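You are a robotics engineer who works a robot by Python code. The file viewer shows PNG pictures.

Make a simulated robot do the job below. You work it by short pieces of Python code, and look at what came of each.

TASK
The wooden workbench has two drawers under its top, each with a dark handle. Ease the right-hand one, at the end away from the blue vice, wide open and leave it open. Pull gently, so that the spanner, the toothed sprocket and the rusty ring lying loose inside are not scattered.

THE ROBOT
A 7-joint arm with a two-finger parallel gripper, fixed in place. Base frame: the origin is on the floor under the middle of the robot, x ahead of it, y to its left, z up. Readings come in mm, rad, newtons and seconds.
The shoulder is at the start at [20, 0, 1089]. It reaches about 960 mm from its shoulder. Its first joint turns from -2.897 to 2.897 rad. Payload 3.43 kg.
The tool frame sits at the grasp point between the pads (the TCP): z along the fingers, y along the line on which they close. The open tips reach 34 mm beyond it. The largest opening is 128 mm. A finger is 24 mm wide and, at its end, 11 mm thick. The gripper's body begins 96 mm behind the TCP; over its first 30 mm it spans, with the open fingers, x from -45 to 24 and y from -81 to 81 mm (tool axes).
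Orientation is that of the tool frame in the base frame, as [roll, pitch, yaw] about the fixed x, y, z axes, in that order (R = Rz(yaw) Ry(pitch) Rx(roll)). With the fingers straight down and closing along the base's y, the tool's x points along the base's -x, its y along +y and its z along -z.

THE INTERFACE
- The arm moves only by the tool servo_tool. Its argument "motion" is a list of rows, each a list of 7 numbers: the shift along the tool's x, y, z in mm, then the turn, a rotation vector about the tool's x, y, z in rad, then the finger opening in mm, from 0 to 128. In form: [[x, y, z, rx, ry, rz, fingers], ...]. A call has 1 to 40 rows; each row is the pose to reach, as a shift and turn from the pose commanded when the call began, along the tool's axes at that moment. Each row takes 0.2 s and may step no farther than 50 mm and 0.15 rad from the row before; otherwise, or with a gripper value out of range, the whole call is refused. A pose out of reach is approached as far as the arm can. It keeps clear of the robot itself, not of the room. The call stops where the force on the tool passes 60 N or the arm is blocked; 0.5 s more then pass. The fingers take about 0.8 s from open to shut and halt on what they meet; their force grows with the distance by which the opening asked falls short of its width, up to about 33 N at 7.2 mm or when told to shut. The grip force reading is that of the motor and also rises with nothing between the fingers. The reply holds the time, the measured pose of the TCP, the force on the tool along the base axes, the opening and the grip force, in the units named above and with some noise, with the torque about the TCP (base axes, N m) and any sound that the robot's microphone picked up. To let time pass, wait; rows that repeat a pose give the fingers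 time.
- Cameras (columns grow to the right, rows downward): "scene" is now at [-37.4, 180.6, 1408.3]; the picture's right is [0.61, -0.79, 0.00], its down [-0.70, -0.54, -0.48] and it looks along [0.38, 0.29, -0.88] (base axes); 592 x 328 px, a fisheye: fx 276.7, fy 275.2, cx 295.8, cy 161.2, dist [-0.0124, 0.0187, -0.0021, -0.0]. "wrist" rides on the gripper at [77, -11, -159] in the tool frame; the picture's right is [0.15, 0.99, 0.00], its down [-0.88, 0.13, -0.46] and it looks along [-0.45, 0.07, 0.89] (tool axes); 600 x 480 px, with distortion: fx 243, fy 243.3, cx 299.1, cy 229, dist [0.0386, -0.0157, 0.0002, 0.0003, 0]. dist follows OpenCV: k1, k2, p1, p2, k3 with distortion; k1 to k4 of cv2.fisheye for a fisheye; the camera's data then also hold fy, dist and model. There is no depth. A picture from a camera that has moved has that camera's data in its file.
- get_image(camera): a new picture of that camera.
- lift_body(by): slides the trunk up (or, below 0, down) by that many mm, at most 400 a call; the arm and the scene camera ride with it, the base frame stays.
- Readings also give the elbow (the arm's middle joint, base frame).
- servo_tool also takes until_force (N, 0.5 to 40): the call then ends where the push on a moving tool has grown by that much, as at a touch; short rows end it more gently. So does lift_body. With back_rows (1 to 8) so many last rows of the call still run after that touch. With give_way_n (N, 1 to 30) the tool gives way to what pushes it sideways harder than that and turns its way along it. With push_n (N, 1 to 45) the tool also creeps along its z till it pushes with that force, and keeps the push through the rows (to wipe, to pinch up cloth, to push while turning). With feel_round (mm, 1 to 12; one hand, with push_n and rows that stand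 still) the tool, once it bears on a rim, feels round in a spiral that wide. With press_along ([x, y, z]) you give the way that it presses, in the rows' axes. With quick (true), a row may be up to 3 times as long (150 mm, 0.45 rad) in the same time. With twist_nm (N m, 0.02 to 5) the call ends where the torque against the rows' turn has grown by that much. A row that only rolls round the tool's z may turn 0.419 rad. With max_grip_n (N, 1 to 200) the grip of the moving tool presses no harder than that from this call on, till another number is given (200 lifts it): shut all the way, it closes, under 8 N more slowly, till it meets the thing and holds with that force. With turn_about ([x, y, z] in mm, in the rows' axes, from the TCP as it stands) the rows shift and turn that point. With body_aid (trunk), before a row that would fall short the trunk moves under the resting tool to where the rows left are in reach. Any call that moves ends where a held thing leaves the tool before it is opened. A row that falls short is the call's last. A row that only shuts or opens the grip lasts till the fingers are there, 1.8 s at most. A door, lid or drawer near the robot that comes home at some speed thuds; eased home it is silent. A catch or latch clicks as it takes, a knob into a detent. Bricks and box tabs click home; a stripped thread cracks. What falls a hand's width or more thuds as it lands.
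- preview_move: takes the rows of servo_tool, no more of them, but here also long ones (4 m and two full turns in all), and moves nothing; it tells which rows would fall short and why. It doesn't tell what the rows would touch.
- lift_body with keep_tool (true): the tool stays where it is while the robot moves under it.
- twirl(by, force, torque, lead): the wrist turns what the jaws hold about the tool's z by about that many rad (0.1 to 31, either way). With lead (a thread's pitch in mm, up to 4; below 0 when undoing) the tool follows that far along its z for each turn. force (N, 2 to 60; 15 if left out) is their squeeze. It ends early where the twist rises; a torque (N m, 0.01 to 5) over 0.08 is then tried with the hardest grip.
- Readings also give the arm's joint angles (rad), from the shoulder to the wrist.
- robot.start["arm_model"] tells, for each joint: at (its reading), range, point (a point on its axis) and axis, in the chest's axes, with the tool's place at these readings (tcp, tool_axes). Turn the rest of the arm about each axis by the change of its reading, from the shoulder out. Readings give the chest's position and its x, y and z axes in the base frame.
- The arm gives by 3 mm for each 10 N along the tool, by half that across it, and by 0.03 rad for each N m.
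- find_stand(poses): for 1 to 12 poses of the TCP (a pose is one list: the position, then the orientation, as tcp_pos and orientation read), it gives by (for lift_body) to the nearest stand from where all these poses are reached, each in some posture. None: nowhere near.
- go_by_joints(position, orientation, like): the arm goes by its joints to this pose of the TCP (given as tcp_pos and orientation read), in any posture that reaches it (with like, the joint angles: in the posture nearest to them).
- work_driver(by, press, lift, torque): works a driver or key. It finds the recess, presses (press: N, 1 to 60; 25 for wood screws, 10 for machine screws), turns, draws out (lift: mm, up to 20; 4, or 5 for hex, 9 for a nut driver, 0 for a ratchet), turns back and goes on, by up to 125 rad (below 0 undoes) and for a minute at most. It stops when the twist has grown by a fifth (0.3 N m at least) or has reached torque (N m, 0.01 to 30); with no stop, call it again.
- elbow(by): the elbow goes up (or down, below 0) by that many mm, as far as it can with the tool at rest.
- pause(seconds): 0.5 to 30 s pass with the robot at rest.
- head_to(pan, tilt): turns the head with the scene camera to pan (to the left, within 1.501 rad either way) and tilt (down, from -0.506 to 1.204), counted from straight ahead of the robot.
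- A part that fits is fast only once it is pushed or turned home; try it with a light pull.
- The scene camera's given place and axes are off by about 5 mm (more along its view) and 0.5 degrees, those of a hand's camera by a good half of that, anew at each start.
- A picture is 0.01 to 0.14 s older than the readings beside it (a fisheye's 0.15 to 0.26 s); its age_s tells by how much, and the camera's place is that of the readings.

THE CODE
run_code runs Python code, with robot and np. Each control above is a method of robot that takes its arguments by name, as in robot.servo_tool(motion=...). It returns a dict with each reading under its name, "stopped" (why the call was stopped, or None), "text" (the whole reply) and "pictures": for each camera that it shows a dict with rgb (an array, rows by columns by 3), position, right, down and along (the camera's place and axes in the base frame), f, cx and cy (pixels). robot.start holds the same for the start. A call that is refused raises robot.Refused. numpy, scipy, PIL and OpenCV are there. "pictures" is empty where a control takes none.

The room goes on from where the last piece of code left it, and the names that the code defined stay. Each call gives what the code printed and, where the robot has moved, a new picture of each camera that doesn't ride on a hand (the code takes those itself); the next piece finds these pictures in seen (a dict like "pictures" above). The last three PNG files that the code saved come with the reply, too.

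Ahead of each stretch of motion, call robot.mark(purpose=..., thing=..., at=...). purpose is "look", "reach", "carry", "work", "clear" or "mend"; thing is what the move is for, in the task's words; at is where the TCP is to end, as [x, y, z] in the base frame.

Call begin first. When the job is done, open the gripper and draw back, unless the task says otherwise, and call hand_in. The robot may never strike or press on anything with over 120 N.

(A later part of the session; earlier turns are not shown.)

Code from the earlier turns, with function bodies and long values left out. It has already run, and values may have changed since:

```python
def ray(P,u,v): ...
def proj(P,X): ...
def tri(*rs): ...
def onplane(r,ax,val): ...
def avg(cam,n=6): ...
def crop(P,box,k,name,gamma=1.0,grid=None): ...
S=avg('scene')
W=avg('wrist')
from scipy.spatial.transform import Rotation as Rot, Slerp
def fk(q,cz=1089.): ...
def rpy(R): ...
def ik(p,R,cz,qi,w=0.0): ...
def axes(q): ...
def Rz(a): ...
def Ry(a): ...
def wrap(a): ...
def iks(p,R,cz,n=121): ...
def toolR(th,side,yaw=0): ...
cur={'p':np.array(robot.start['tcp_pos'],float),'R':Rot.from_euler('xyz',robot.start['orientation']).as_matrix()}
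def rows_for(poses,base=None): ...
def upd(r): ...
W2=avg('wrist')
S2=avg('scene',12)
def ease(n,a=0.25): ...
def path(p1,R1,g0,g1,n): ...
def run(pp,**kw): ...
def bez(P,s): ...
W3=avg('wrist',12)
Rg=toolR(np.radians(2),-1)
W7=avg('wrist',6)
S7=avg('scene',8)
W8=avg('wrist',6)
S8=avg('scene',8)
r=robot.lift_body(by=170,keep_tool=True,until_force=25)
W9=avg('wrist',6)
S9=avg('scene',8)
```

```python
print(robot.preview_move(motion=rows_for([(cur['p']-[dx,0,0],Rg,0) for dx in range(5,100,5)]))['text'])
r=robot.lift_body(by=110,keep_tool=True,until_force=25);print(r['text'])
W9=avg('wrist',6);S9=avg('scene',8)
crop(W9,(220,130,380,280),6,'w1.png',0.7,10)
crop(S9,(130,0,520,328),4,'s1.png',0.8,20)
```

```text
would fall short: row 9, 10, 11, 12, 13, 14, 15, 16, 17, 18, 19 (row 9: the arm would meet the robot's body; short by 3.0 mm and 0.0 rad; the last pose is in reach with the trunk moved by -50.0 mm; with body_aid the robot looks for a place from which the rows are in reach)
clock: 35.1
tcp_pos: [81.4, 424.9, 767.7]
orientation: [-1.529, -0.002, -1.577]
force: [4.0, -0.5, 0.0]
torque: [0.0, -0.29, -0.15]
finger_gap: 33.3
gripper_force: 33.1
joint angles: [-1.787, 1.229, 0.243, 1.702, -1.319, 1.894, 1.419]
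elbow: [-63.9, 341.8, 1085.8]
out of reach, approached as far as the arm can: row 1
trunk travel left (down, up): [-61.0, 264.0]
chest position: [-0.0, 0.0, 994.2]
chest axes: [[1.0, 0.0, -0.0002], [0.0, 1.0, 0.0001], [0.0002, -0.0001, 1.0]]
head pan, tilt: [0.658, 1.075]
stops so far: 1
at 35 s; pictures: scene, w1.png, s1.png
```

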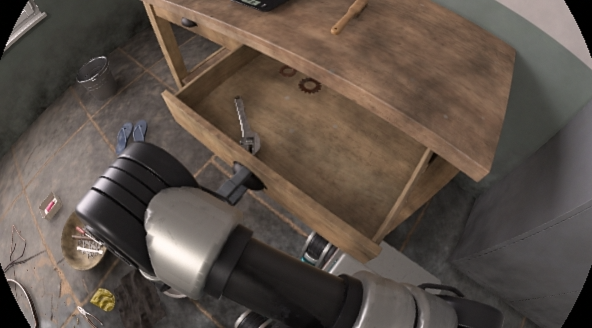

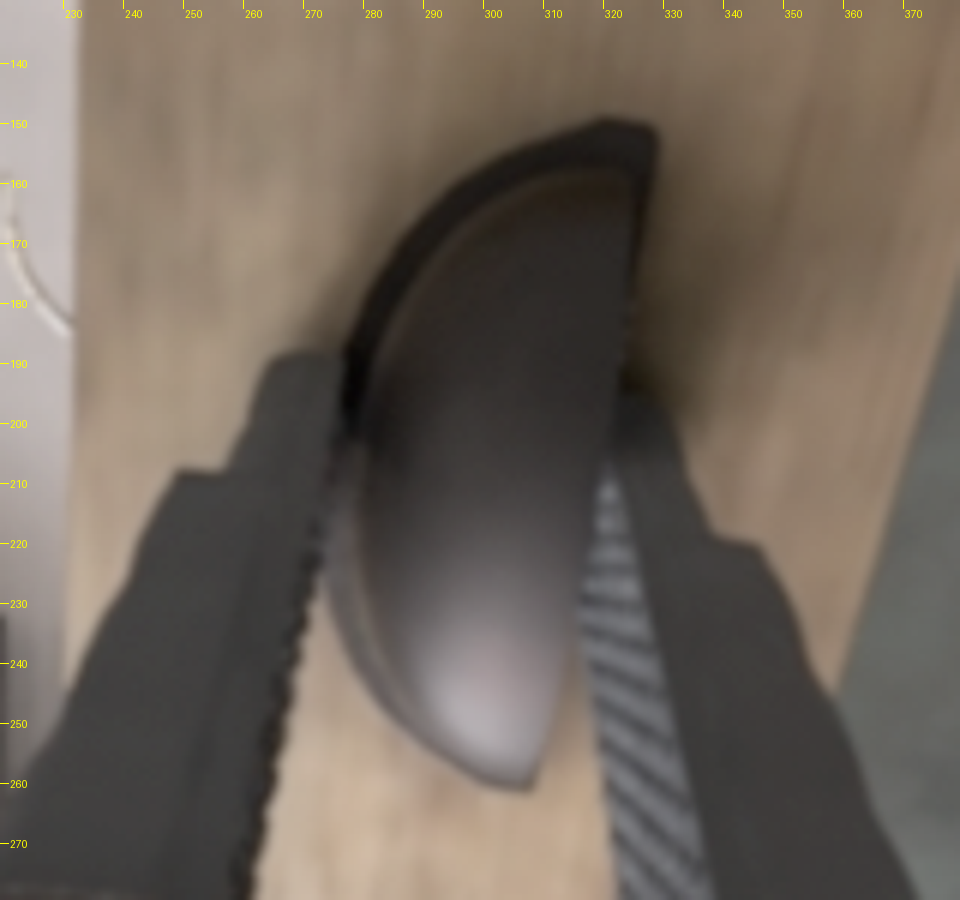

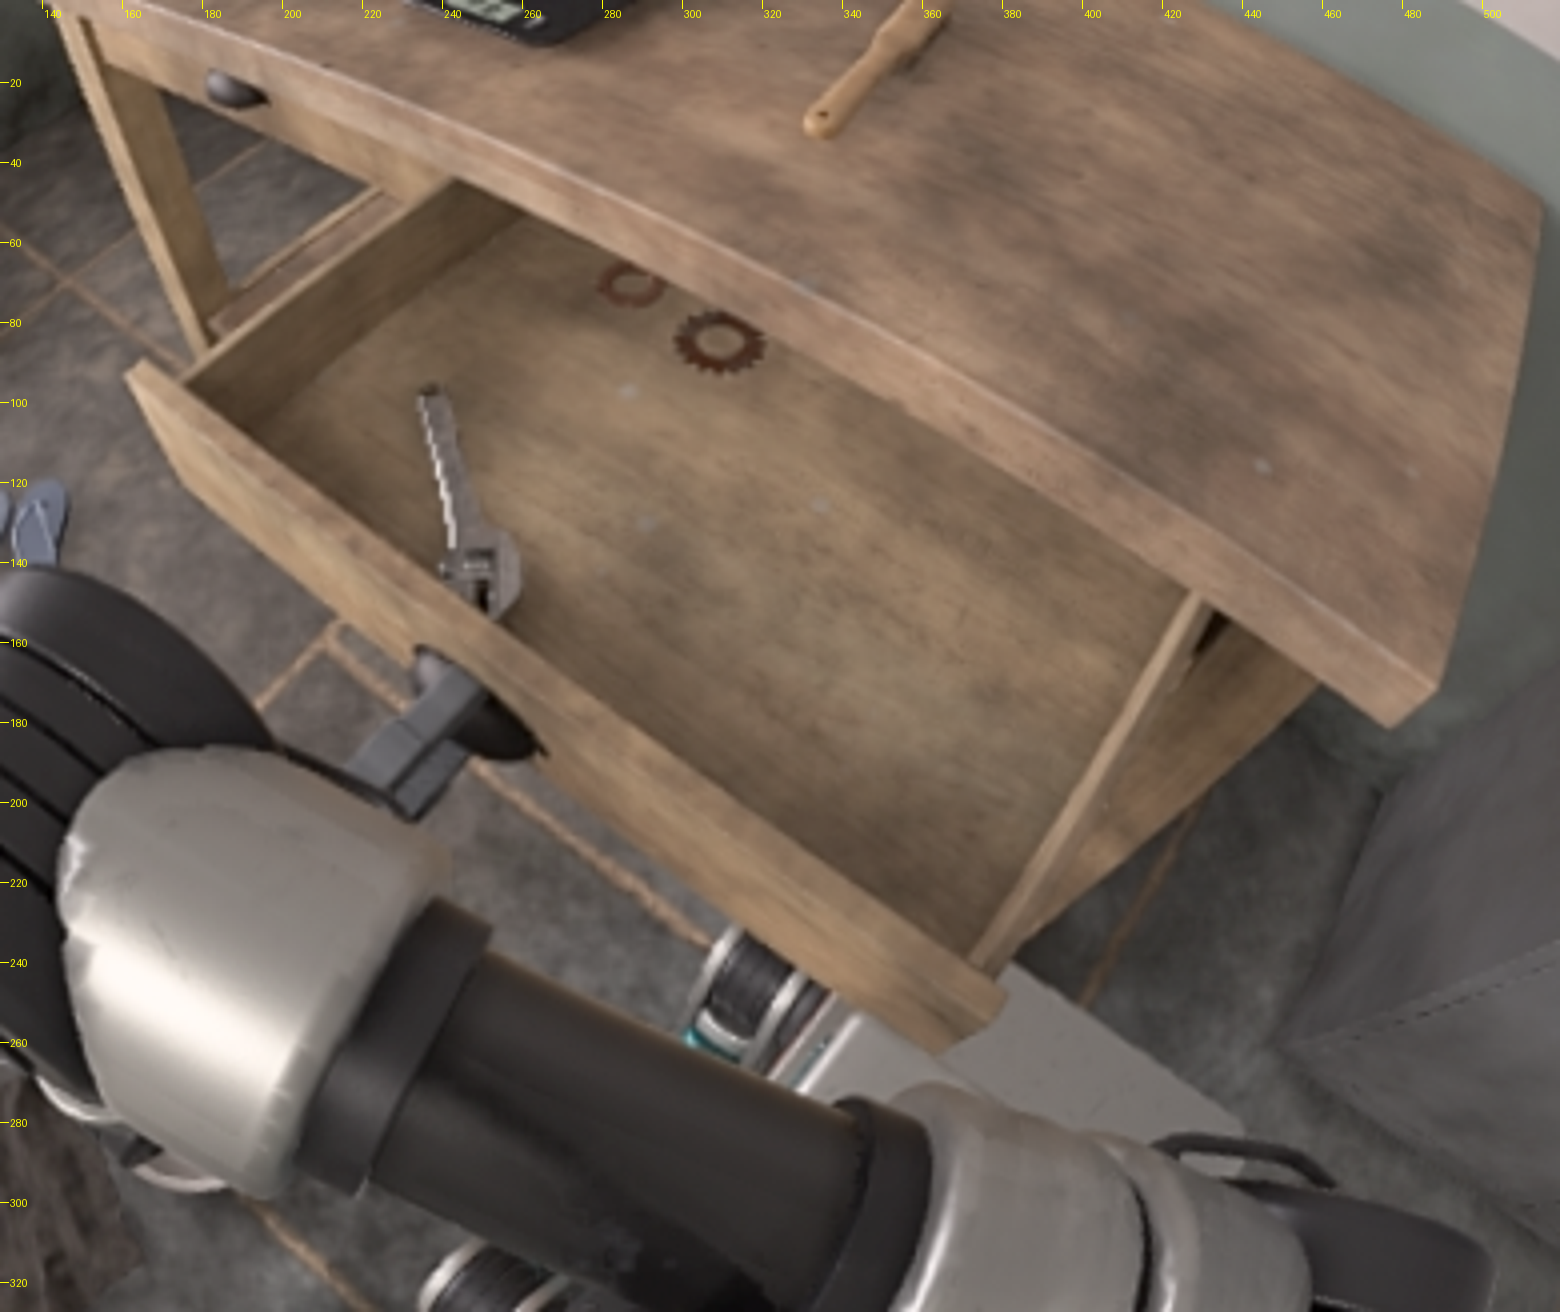

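```python
o=[t for t in iks(np.array([81,425,769.]),Rg,994,257) if t[2][1]>0 and t[2][5]>0 and 0.15<t[2][2]<0.45]
for t in o: print(np.round(t[2],3).tolist(),t[3].round(1))
```

```text
[-1.858, 1.207, 0.16, 1.708, -1.269, 1.821, 1.398] [ -84.3  333.2 1088.9]
[-1.841, 1.209, 0.18, 1.708, -1.281, 1.836, 1.402] [ -79.5  334.9 1088.1]
[-1.825, 1.212, 0.2, 1.708, -1.293, 1.852, 1.407] [ -74.7  336.5 1087.2]
[-1.808, 1.216, 0.22, 1.708, -1.306, 1.867, 1.412] [ -69.9  338.1 1086.2]
[-1.792, 1.219, 0.24, 1.708, -1.318, 1.883, 1.416] [ -65.   339.7 1085.1]
[-1.775, 1.223, 0.26, 1.708, -1.331, 1.899, 1.42] [ -60.2  341.2 1083.9]
[-1.759, 1.228, 0.28, 1.708, -1.344, 1.915, 1.424] [ -55.3  342.6 1082.5]
[-1.742, 1.232, 0.3, 1.708, -1.356, 1.931, 1.428] [ -50.4  344.  1081.1]
[-1.726, 1.237, 0.32, 1.708, -1.369, 1.948, 1.432] [ -45.4  345.4 1079.6]
[-1.709, 1.243, 0.34, 1.708, -1.382, 1.964, 1.435] [ -40.5  346.7 1077.9]
[-1.693, 1.248, 0.36, 1.708, -1.395, 1.981, 1.439] [ -35.6  347.9 1076.2]
[-1.677, 1.254, 0.38, 1.708, -1.408, 1.997, 1.442] [ -30.6  349.1 1074.3]
[-1.661, 1.261, 0.4, 1.708, -1.421, 2.014, 1.445] [ -25.6  350.3 1072.3]
[-1.644, 1.267, 0.42, 1.708, -1.435, 2.031, 1.448] [ -20.6  351.3 1070.2]
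[-1.628, 1.274, 0.44, 1.708, -1.448, 2.049, 1.45] [ -15.6  352.3 1068. ]
at 35 s; pictures: none, as the robot has not moved
```

```python
robot.mark(purpose="work",thing="right-hand drawer (raise the trunk out of its way while holding the handle)",at=[82,425,769])
try:
    r=robot.elbow(by=-7);print(r['text'])
    if r['joint angles'][0]>-1.77:
        r=robot.lift_body(by=110,keep_tool=True,until_force=25);print(r['text'])
except robot.Refused as e: print('refused',e)
```

```text
clock: 35.9
tcp_pos: [81.1, 424.9, 767.7]
orientation: [-1.53, 0.0, -1.577]
force: [3.8, -0.8, -0.2]
torque: [0.04, -0.1, -0.17]
finger_gap: 33.3
gripper_force: 32.8
joint angles: [-1.744, 1.246, 0.297, 1.696, -1.354, 1.937, 1.433]
elbow: [-50.5, 344.2, 1078.8]
trunk travel left (down, up): [-61.0, 264.0]
chest position: [0.6, -0.8, 997.9]
chest axes: [[1.0, 0.0, -0.0002], [0.0, 1.0, 0.0001], [0.0002, -0.0001, 1.0]]
head pan, tilt: [0.658, 1.075]
stops so far: 1
clock: 43.3
tcp_pos: [81.2, 424.9, 769.1]
orientation: [-1.529, 0.0, -1.577]
force: [3.1, -0.3, -0.6]
torque: [0.0, -0.18, -0.1]
finger_gap: 33.3
gripper_force: 33.2
joint angles: [-1.78, 1.527, 0.26, 1.443, -1.389, 1.902, 1.454]
elbow: [-65.5, 350.9, 1082.8]
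trunk travel left (down, up): [-171.0, 154.0]
chest position: [0.5, -0.8, 1105.3]
chest axes: [[1.0, 0.0, -0.0001], [0.0, 1.0, 0.0], [0.0001, 0.0, 1.0]]
head pan, tilt: [0.658, 1.075]
stops so far: 1
at 43 s; pictures: scene
```

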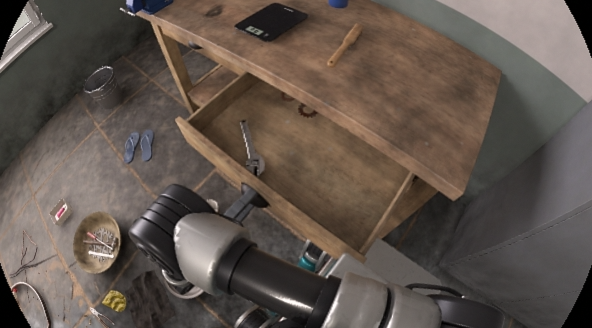

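```python
cur['p']=np.array([80.4,425,769.5]);cur['R']=Rg
tip0=cur['p']+30*Rg[:,2]
ds=np.cumsum([1,2]+[3]*18+[2,1])
pp=[]
for d in ds:
    R=toolR(np.radians(2-6*d/60),-1);pp.append((tip0-[d,0,0]-30*R[:,2],R,0))
t=robot.preview_move(motion=rows_for(pp))['text'];print(t)
if t.startswith('every'):
    robot.mark(purpose="work",thing="right-hand drawer, by its dark handle",at=[20,425,772])
    r=run(pp,until_force=9)
    W10=avg('wrist',6);S10=avg('scene',8)
    crop(W10,(220,130,380,280),6,'w1.png',0.7,10)
    crop(S10,(130,0,520,328),4,'s1.png',0.8,20)
```

```text
every row is in reach
clock: 48.0
tcp_pos: [22.5, 423.9, 769.5]
orientation: [-1.622, -0.001, -1.577]
force: [5.4, 0.6, -2.8]
torque: [-0.07, -0.55, -0.02]
finger_gap: 33.6
gripper_force: 32.5
joint angles: [-1.777, 1.539, 0.428, 1.396, -1.412, 1.979, 1.449]
elbow: [-68.7, 351.0, 1086.7]
joints allow a turn about the tool's z of: [0.175, -4.363]
trunk travel left (down, up): [-171.0, 154.0]
chest position: [-0.4, 0.2, 1108.0]
chest axes: [[1.0, 0.0, -0.0002], [0.0, 1.0, -0.0003], [0.0002, 0.0003, 1.0]]
head pan, tilt: [0.658, 1.075]
stops so far: 1
at 48 s; pictures: scene, w1.png, s1.png
```

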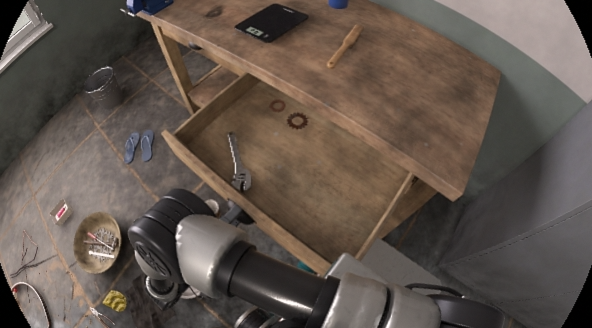

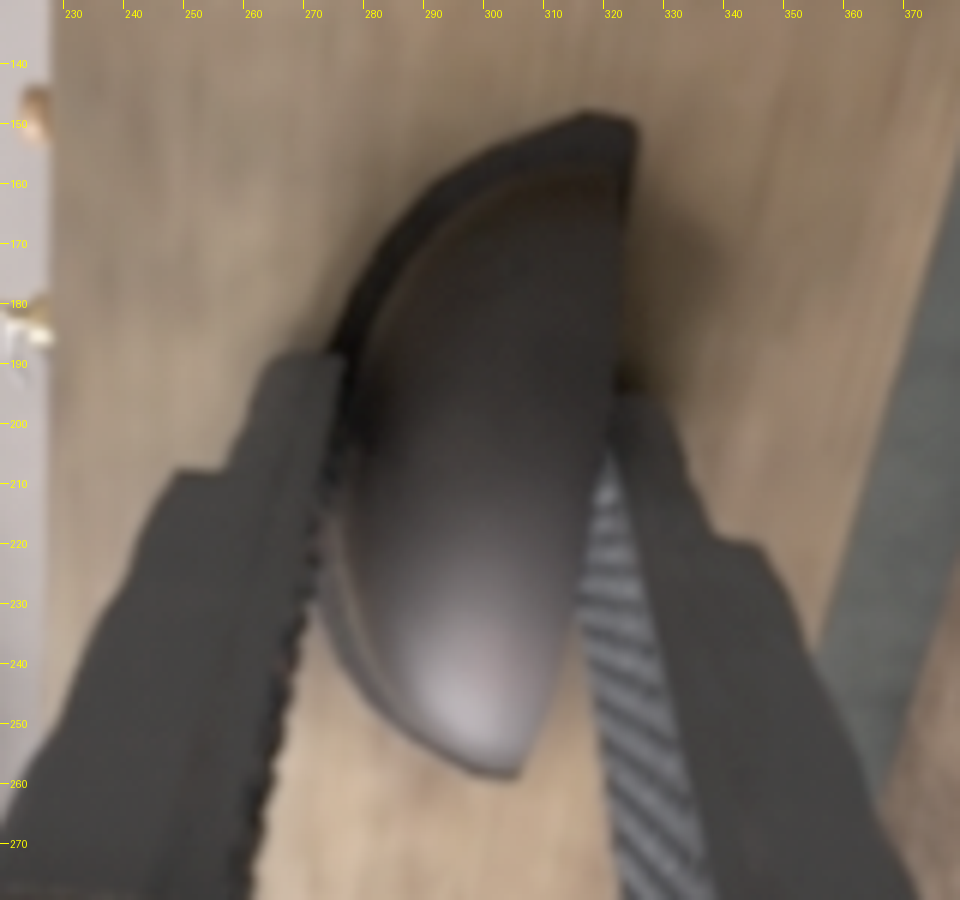

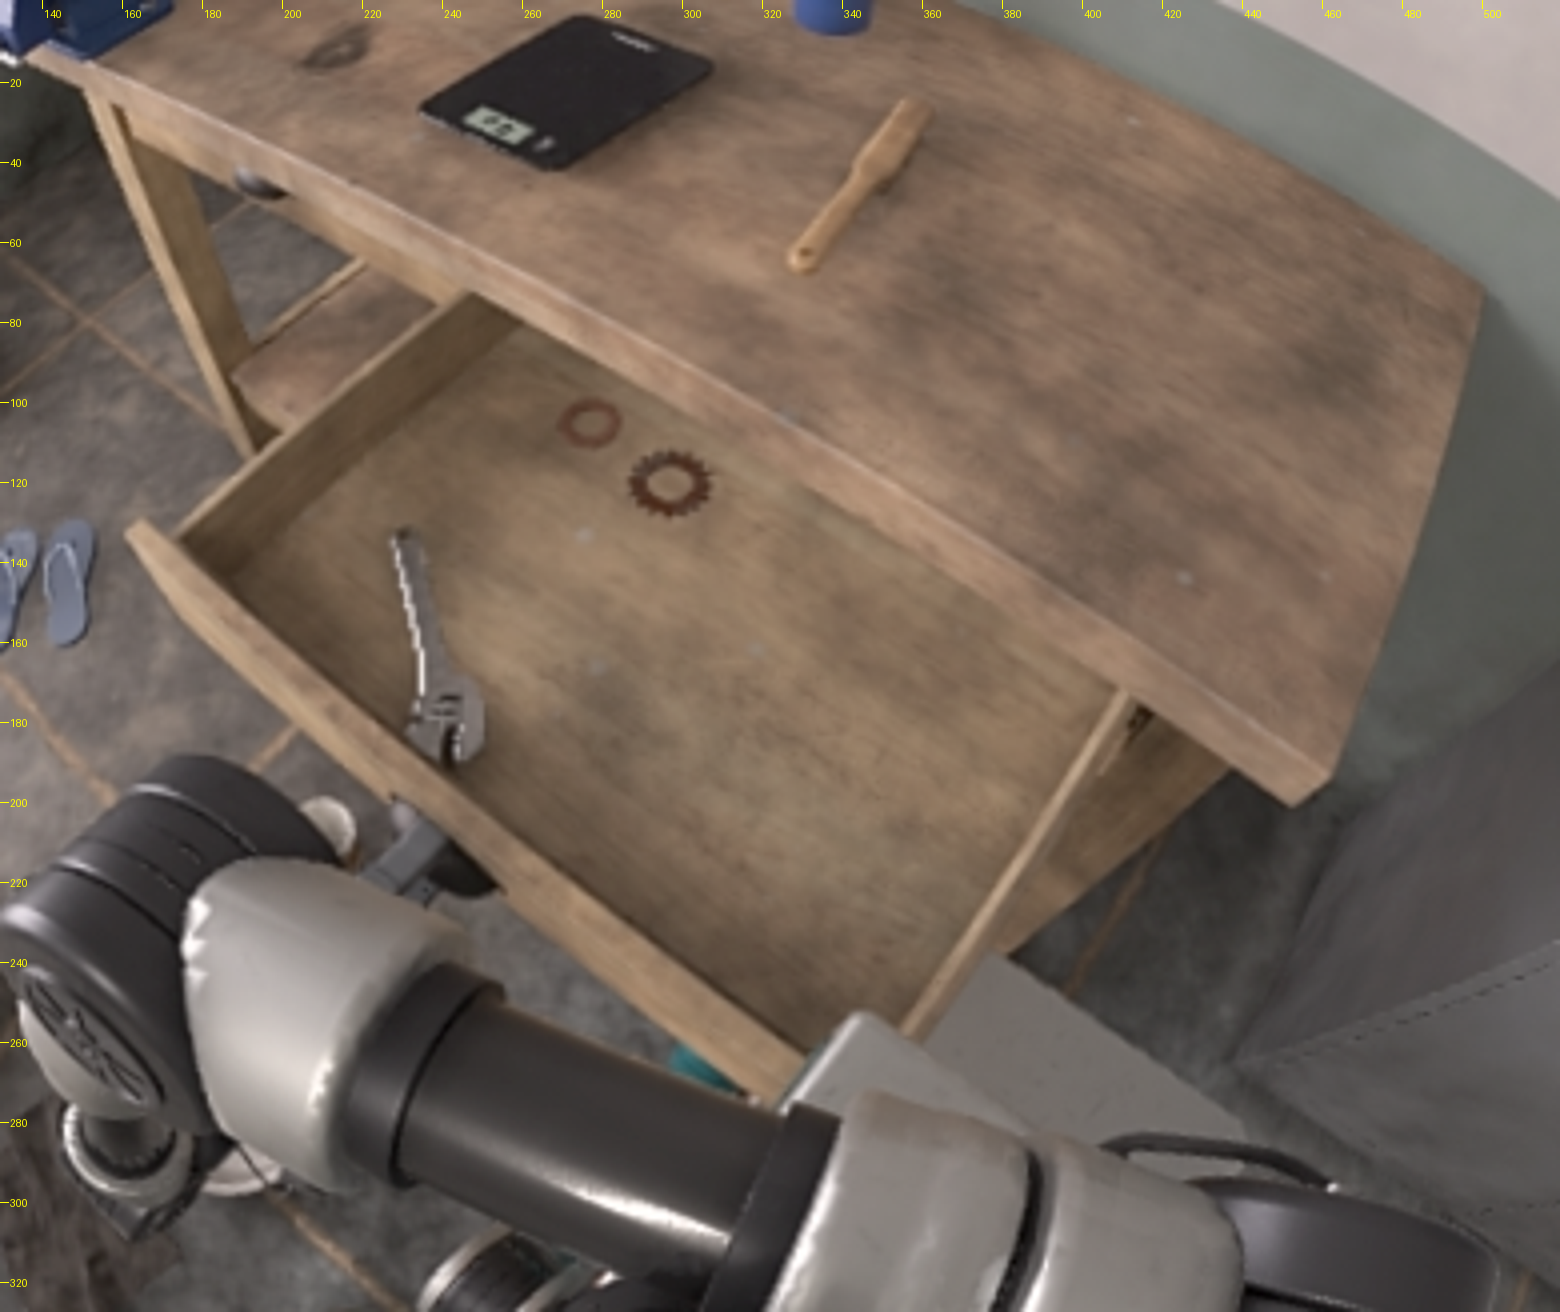

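```python
print('rear leg at shelf',tri(ray(W8,499,39),ray(W7,545,23)),tri(ray(W8,476,49),ray(W7,514,36),ray(W3,543,36)))
for z in (550,600,650): print(z,'deck sides',onplane(ray(W,200,140),2,z),onplane(ray(W,25,140),2,z),'column',onplane(ray(W,122,43),2,z))
piv=cur['p']+19*cur['R'][:,2]
ds=np.cumsum([1,2]+[2.5]*12+[2,1])
pp=[]
for d in ds:
    R=toolR(np.radians(-4-6.5*d/36),-1);pp.append((piv-[d,0,0.5*d/36]-19*R[:,2],R,0))
print(robot.preview_move(motion=rows_for(pp))['text'])
pe=pp[-1][0]
print(robot.preview_move(motion=rows_for(pp+[(pe+[-35,0,2],toolR(np.radians(-19),-1),60),(pe+[-80,20,30],toolR(np.radians(-32),-1),60)]))['text'])
```

```text
rear leg at shelf (array([920.4,  76. , 214.5]), [0.7, 0.7]) (array([941.1, 106. , 262.6]), [1.5, 2.3, 2.0])
550 deck sides [175.1 163.  550. ] [ 233.6 -218.5  550. ] column [ 21.3  25.1 550. ]
600 deck sides [166.1 181.  600. ] [ 219.5 -167.7  600. ] column [ 25.5  55.  600. ]
650 deck sides [157. 199. 650.] [ 205.4 -116.8  650. ] column [ 29.7  84.9 650. ]
every row is in reach
every row is in reach
at 48 s; pictures: scene
```

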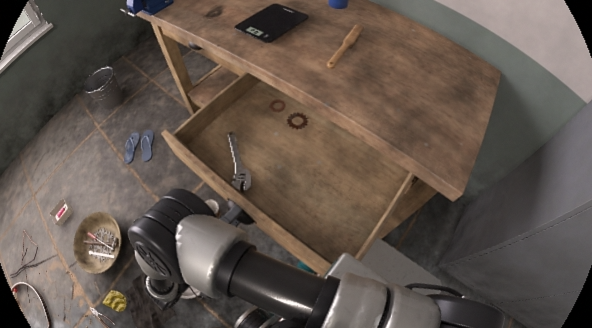

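```python
robot.mark(purpose="work",thing="right-hand drawer, by its dark handle",at=[float(v) for v in pe.round()])
r=run(pp,until_force=8)
W11=avg('wrist',6);S11=avg('scene',8)
crop(W11,(220,130,380,280),6,'w1.png',0.7,10)
crop(S11,(130,0,520,328),4,'s1.png',0.8,20)
```

```text
clock: 50.0
tcp_pos: [13.5, 423.5, 770.2]
orientation: [-1.671, 0.0, -1.573]
force: [0.5, 0.2, -1.6]
torque: [0.01, -0.14, -0.13]
finger_gap: 33.6
gripper_force: 33.1
joint angles: [-1.777, 1.513, 0.45, 1.417, -1.401, 1.951, 1.45]
elbow: [-70.1, 351.1, 1096.4]
joints allow a turn about the tool's z of: [0.175, -4.363]
trunk travel left (down, up): [-172.0, 152.0]
chest position: [-0.5, 0.1, 1108.0]
chest axes: [[1.0, 0.0, 0.0], [0.0, 1.0, -0.0001], [0.0, 0.0001, 1.0]]
head pan, tilt: [0.658, 1.075]
stops so far: 1
stopped in row 8: the force on the tool changed by as much as was asked; the commanded pose now lies on the row's line, as far along as the tool got
at 50 s; pictures: scene, w1.png, s1.png
```

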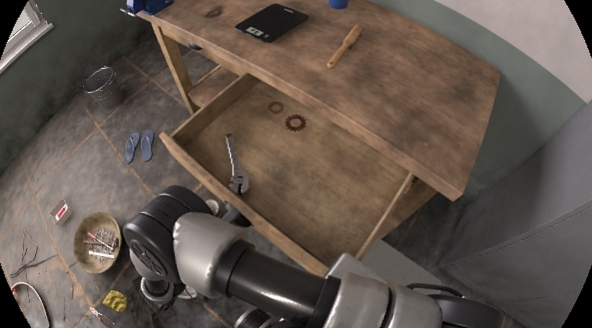

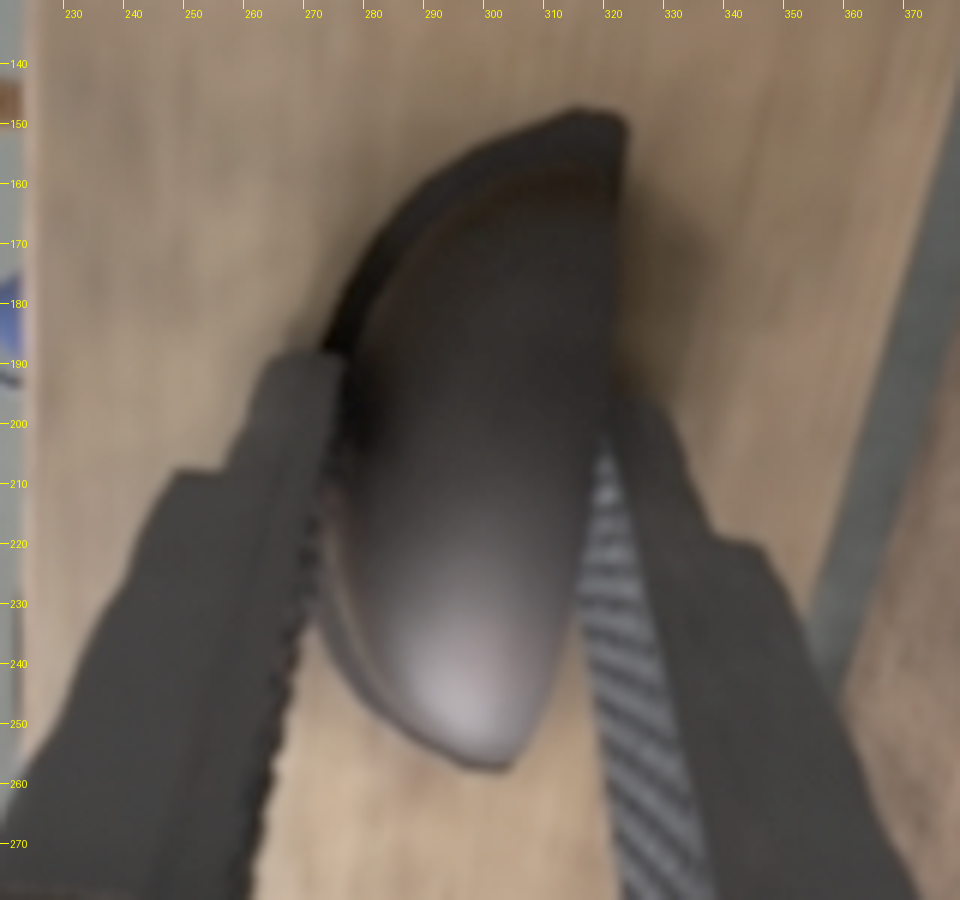

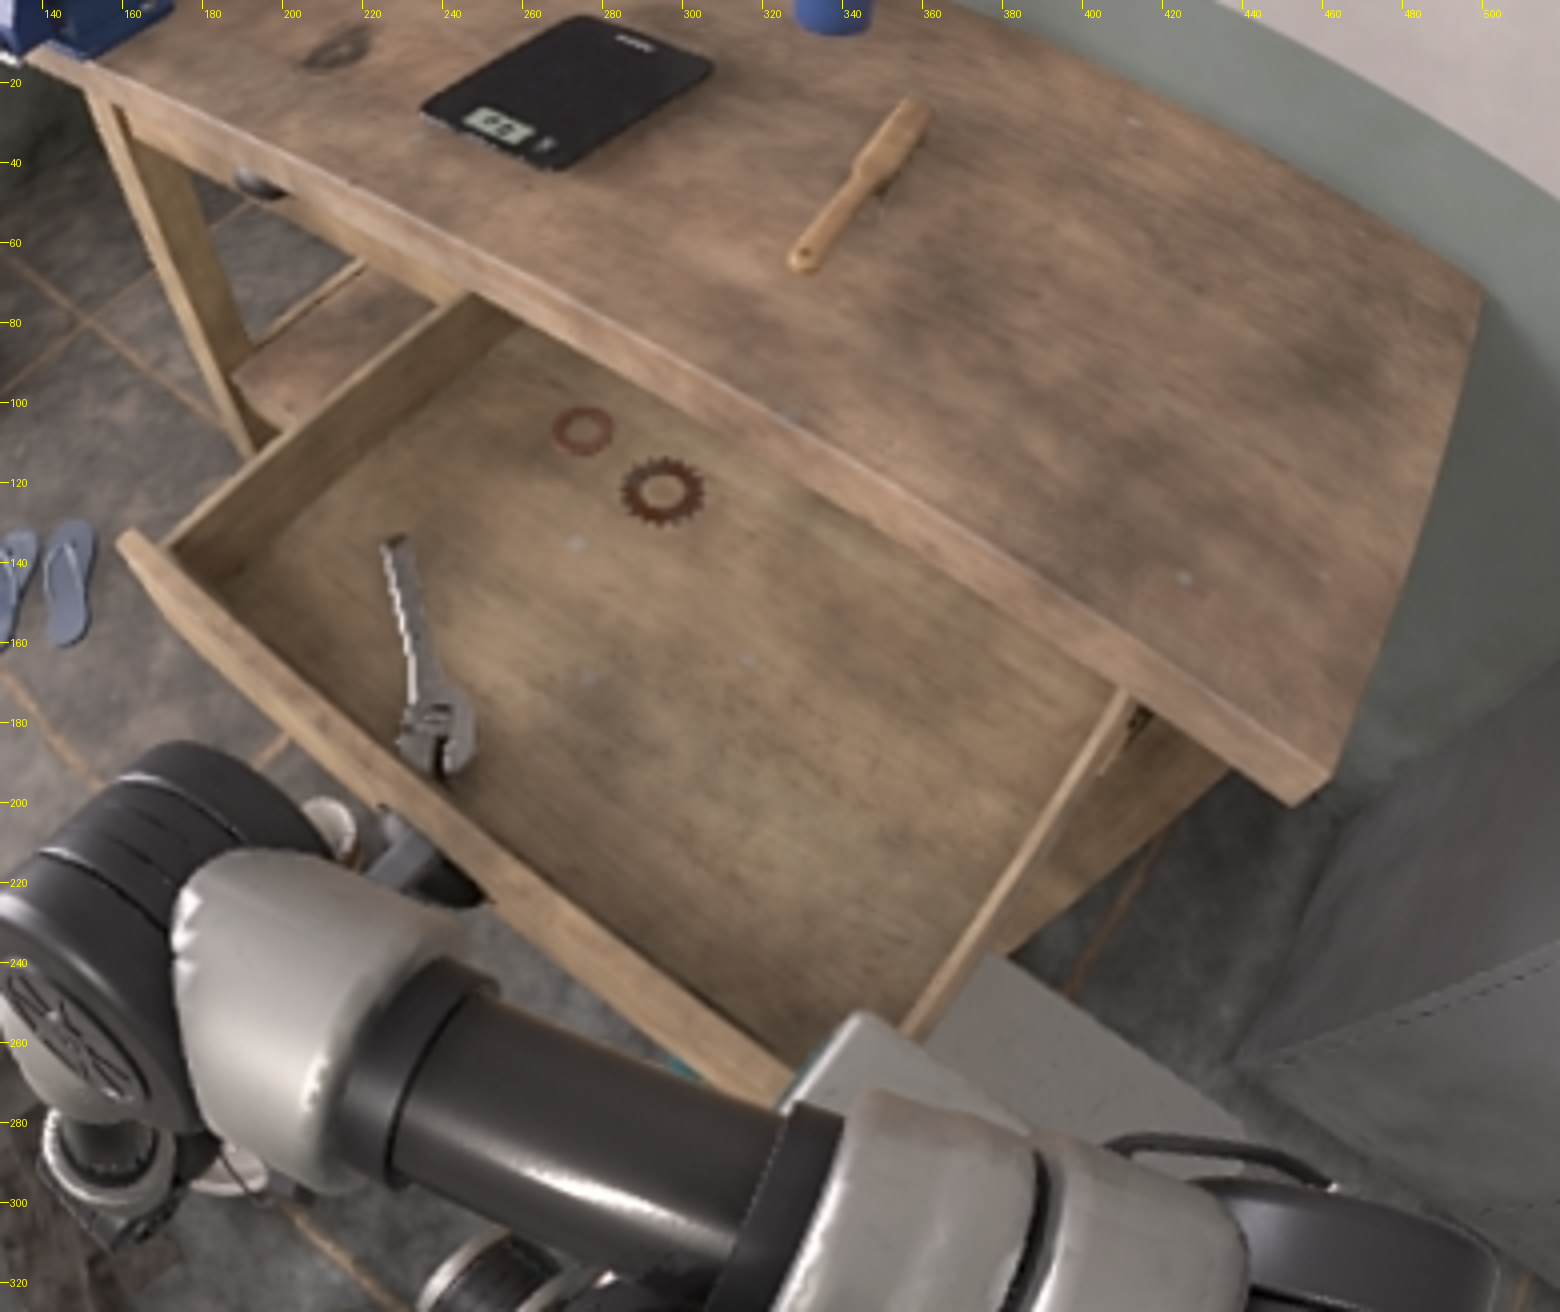

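```python
p0=cur['p'].copy();R0=cur['R'].copy();R1=toolR(np.radians(-33),-1);p1=p0+[-85,10,25]
sl=Slerp([0,1],Rot.from_matrix([R0,R1]))
pp=[(p0+[-0.5,0,0],R0,50),(p0+[-1,0,0],R0,50),(p0+[-2,0,0],R0,50)]
for s in ease(11,0.35):
    pp.append((bez([p0+[-2,0,0],p0+[-50,0,8],p1],s),sl(min(1,s)).as_matrix(),50+40*max(0,(s-0.3)/0.7)))
t=robot.preview_move(motion=rows_for(pp))['text'];print(t)
if t.startswith('every'):
    robot.mark(purpose="clear",thing="dark handle of the right-hand drawer",at=[float(v) for v in p1.round()])
    r=run(pp)
    W12=avg('wrist',6);S12=avg('scene',8)
    crop(W12,(0,0,600,480),2,'w1.png',0.7,20)
    crop(S12,(130,0,520,328),4,'s1.png',0.8,20)
```

```text
every row is in reach
clock: 53.5
tcp_pos: [-71.5, 433.6, 798.7]
orientation: [-2.16, 0.003, -1.564]
force: [0.5, 0.7, -0.8]
torque: [-0.05, 0.01, -0.01]
finger_gap: 89.8
gripper_force: 0.1
joint angles: [-1.735, 1.246, 0.621, 1.569, -1.264, 1.655, 1.408]
elbow: [-56.1, 341.0, 1196.2]
joints allow a turn about the tool's z of: [0.524, -4.363]
trunk travel left (down, up): [-172.0, 152.0]
chest position: [-0.5, 0.0, 1108.5]
chest axes: [[1.0, 0.0, 0.0], [0.0, 1.0, 0.0], [0.0, 0.0, 1.0]]
head pan, tilt: [0.658, 1.075]
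stops so far: 1
at 54 s; pictures: scene, w1.png, s1.png
```

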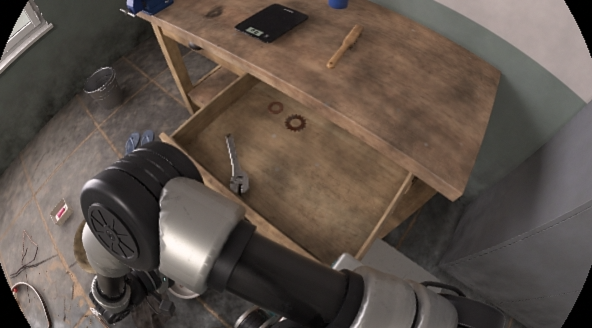

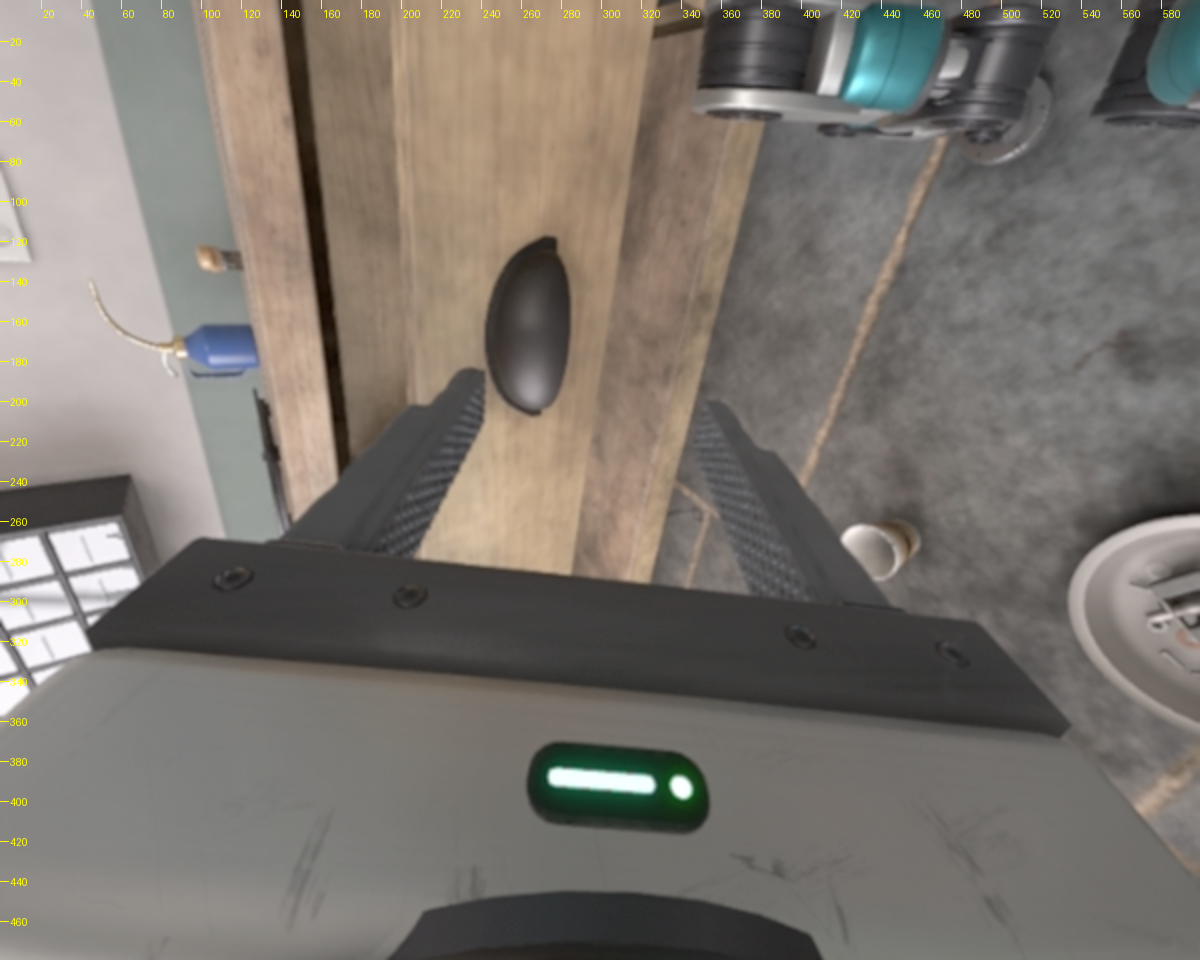

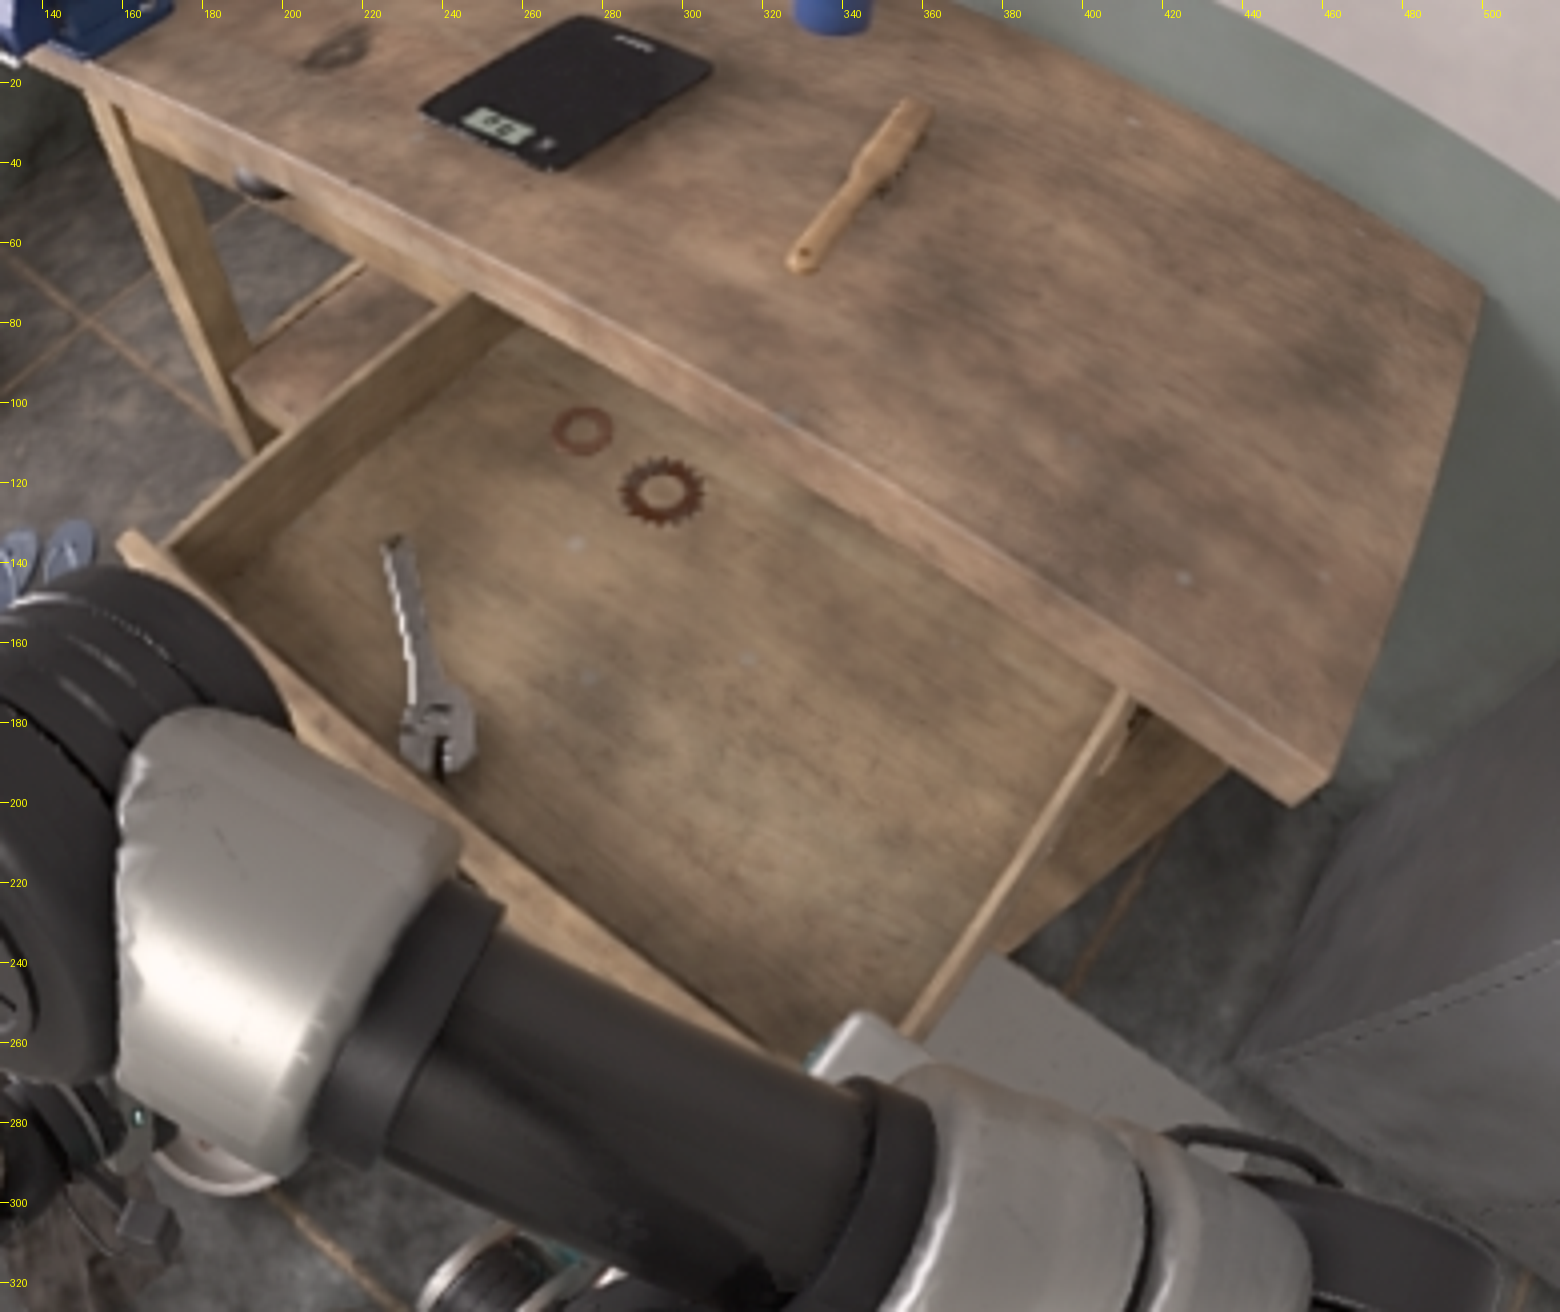

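Request:
hand_in()

```text
Handed in.
```

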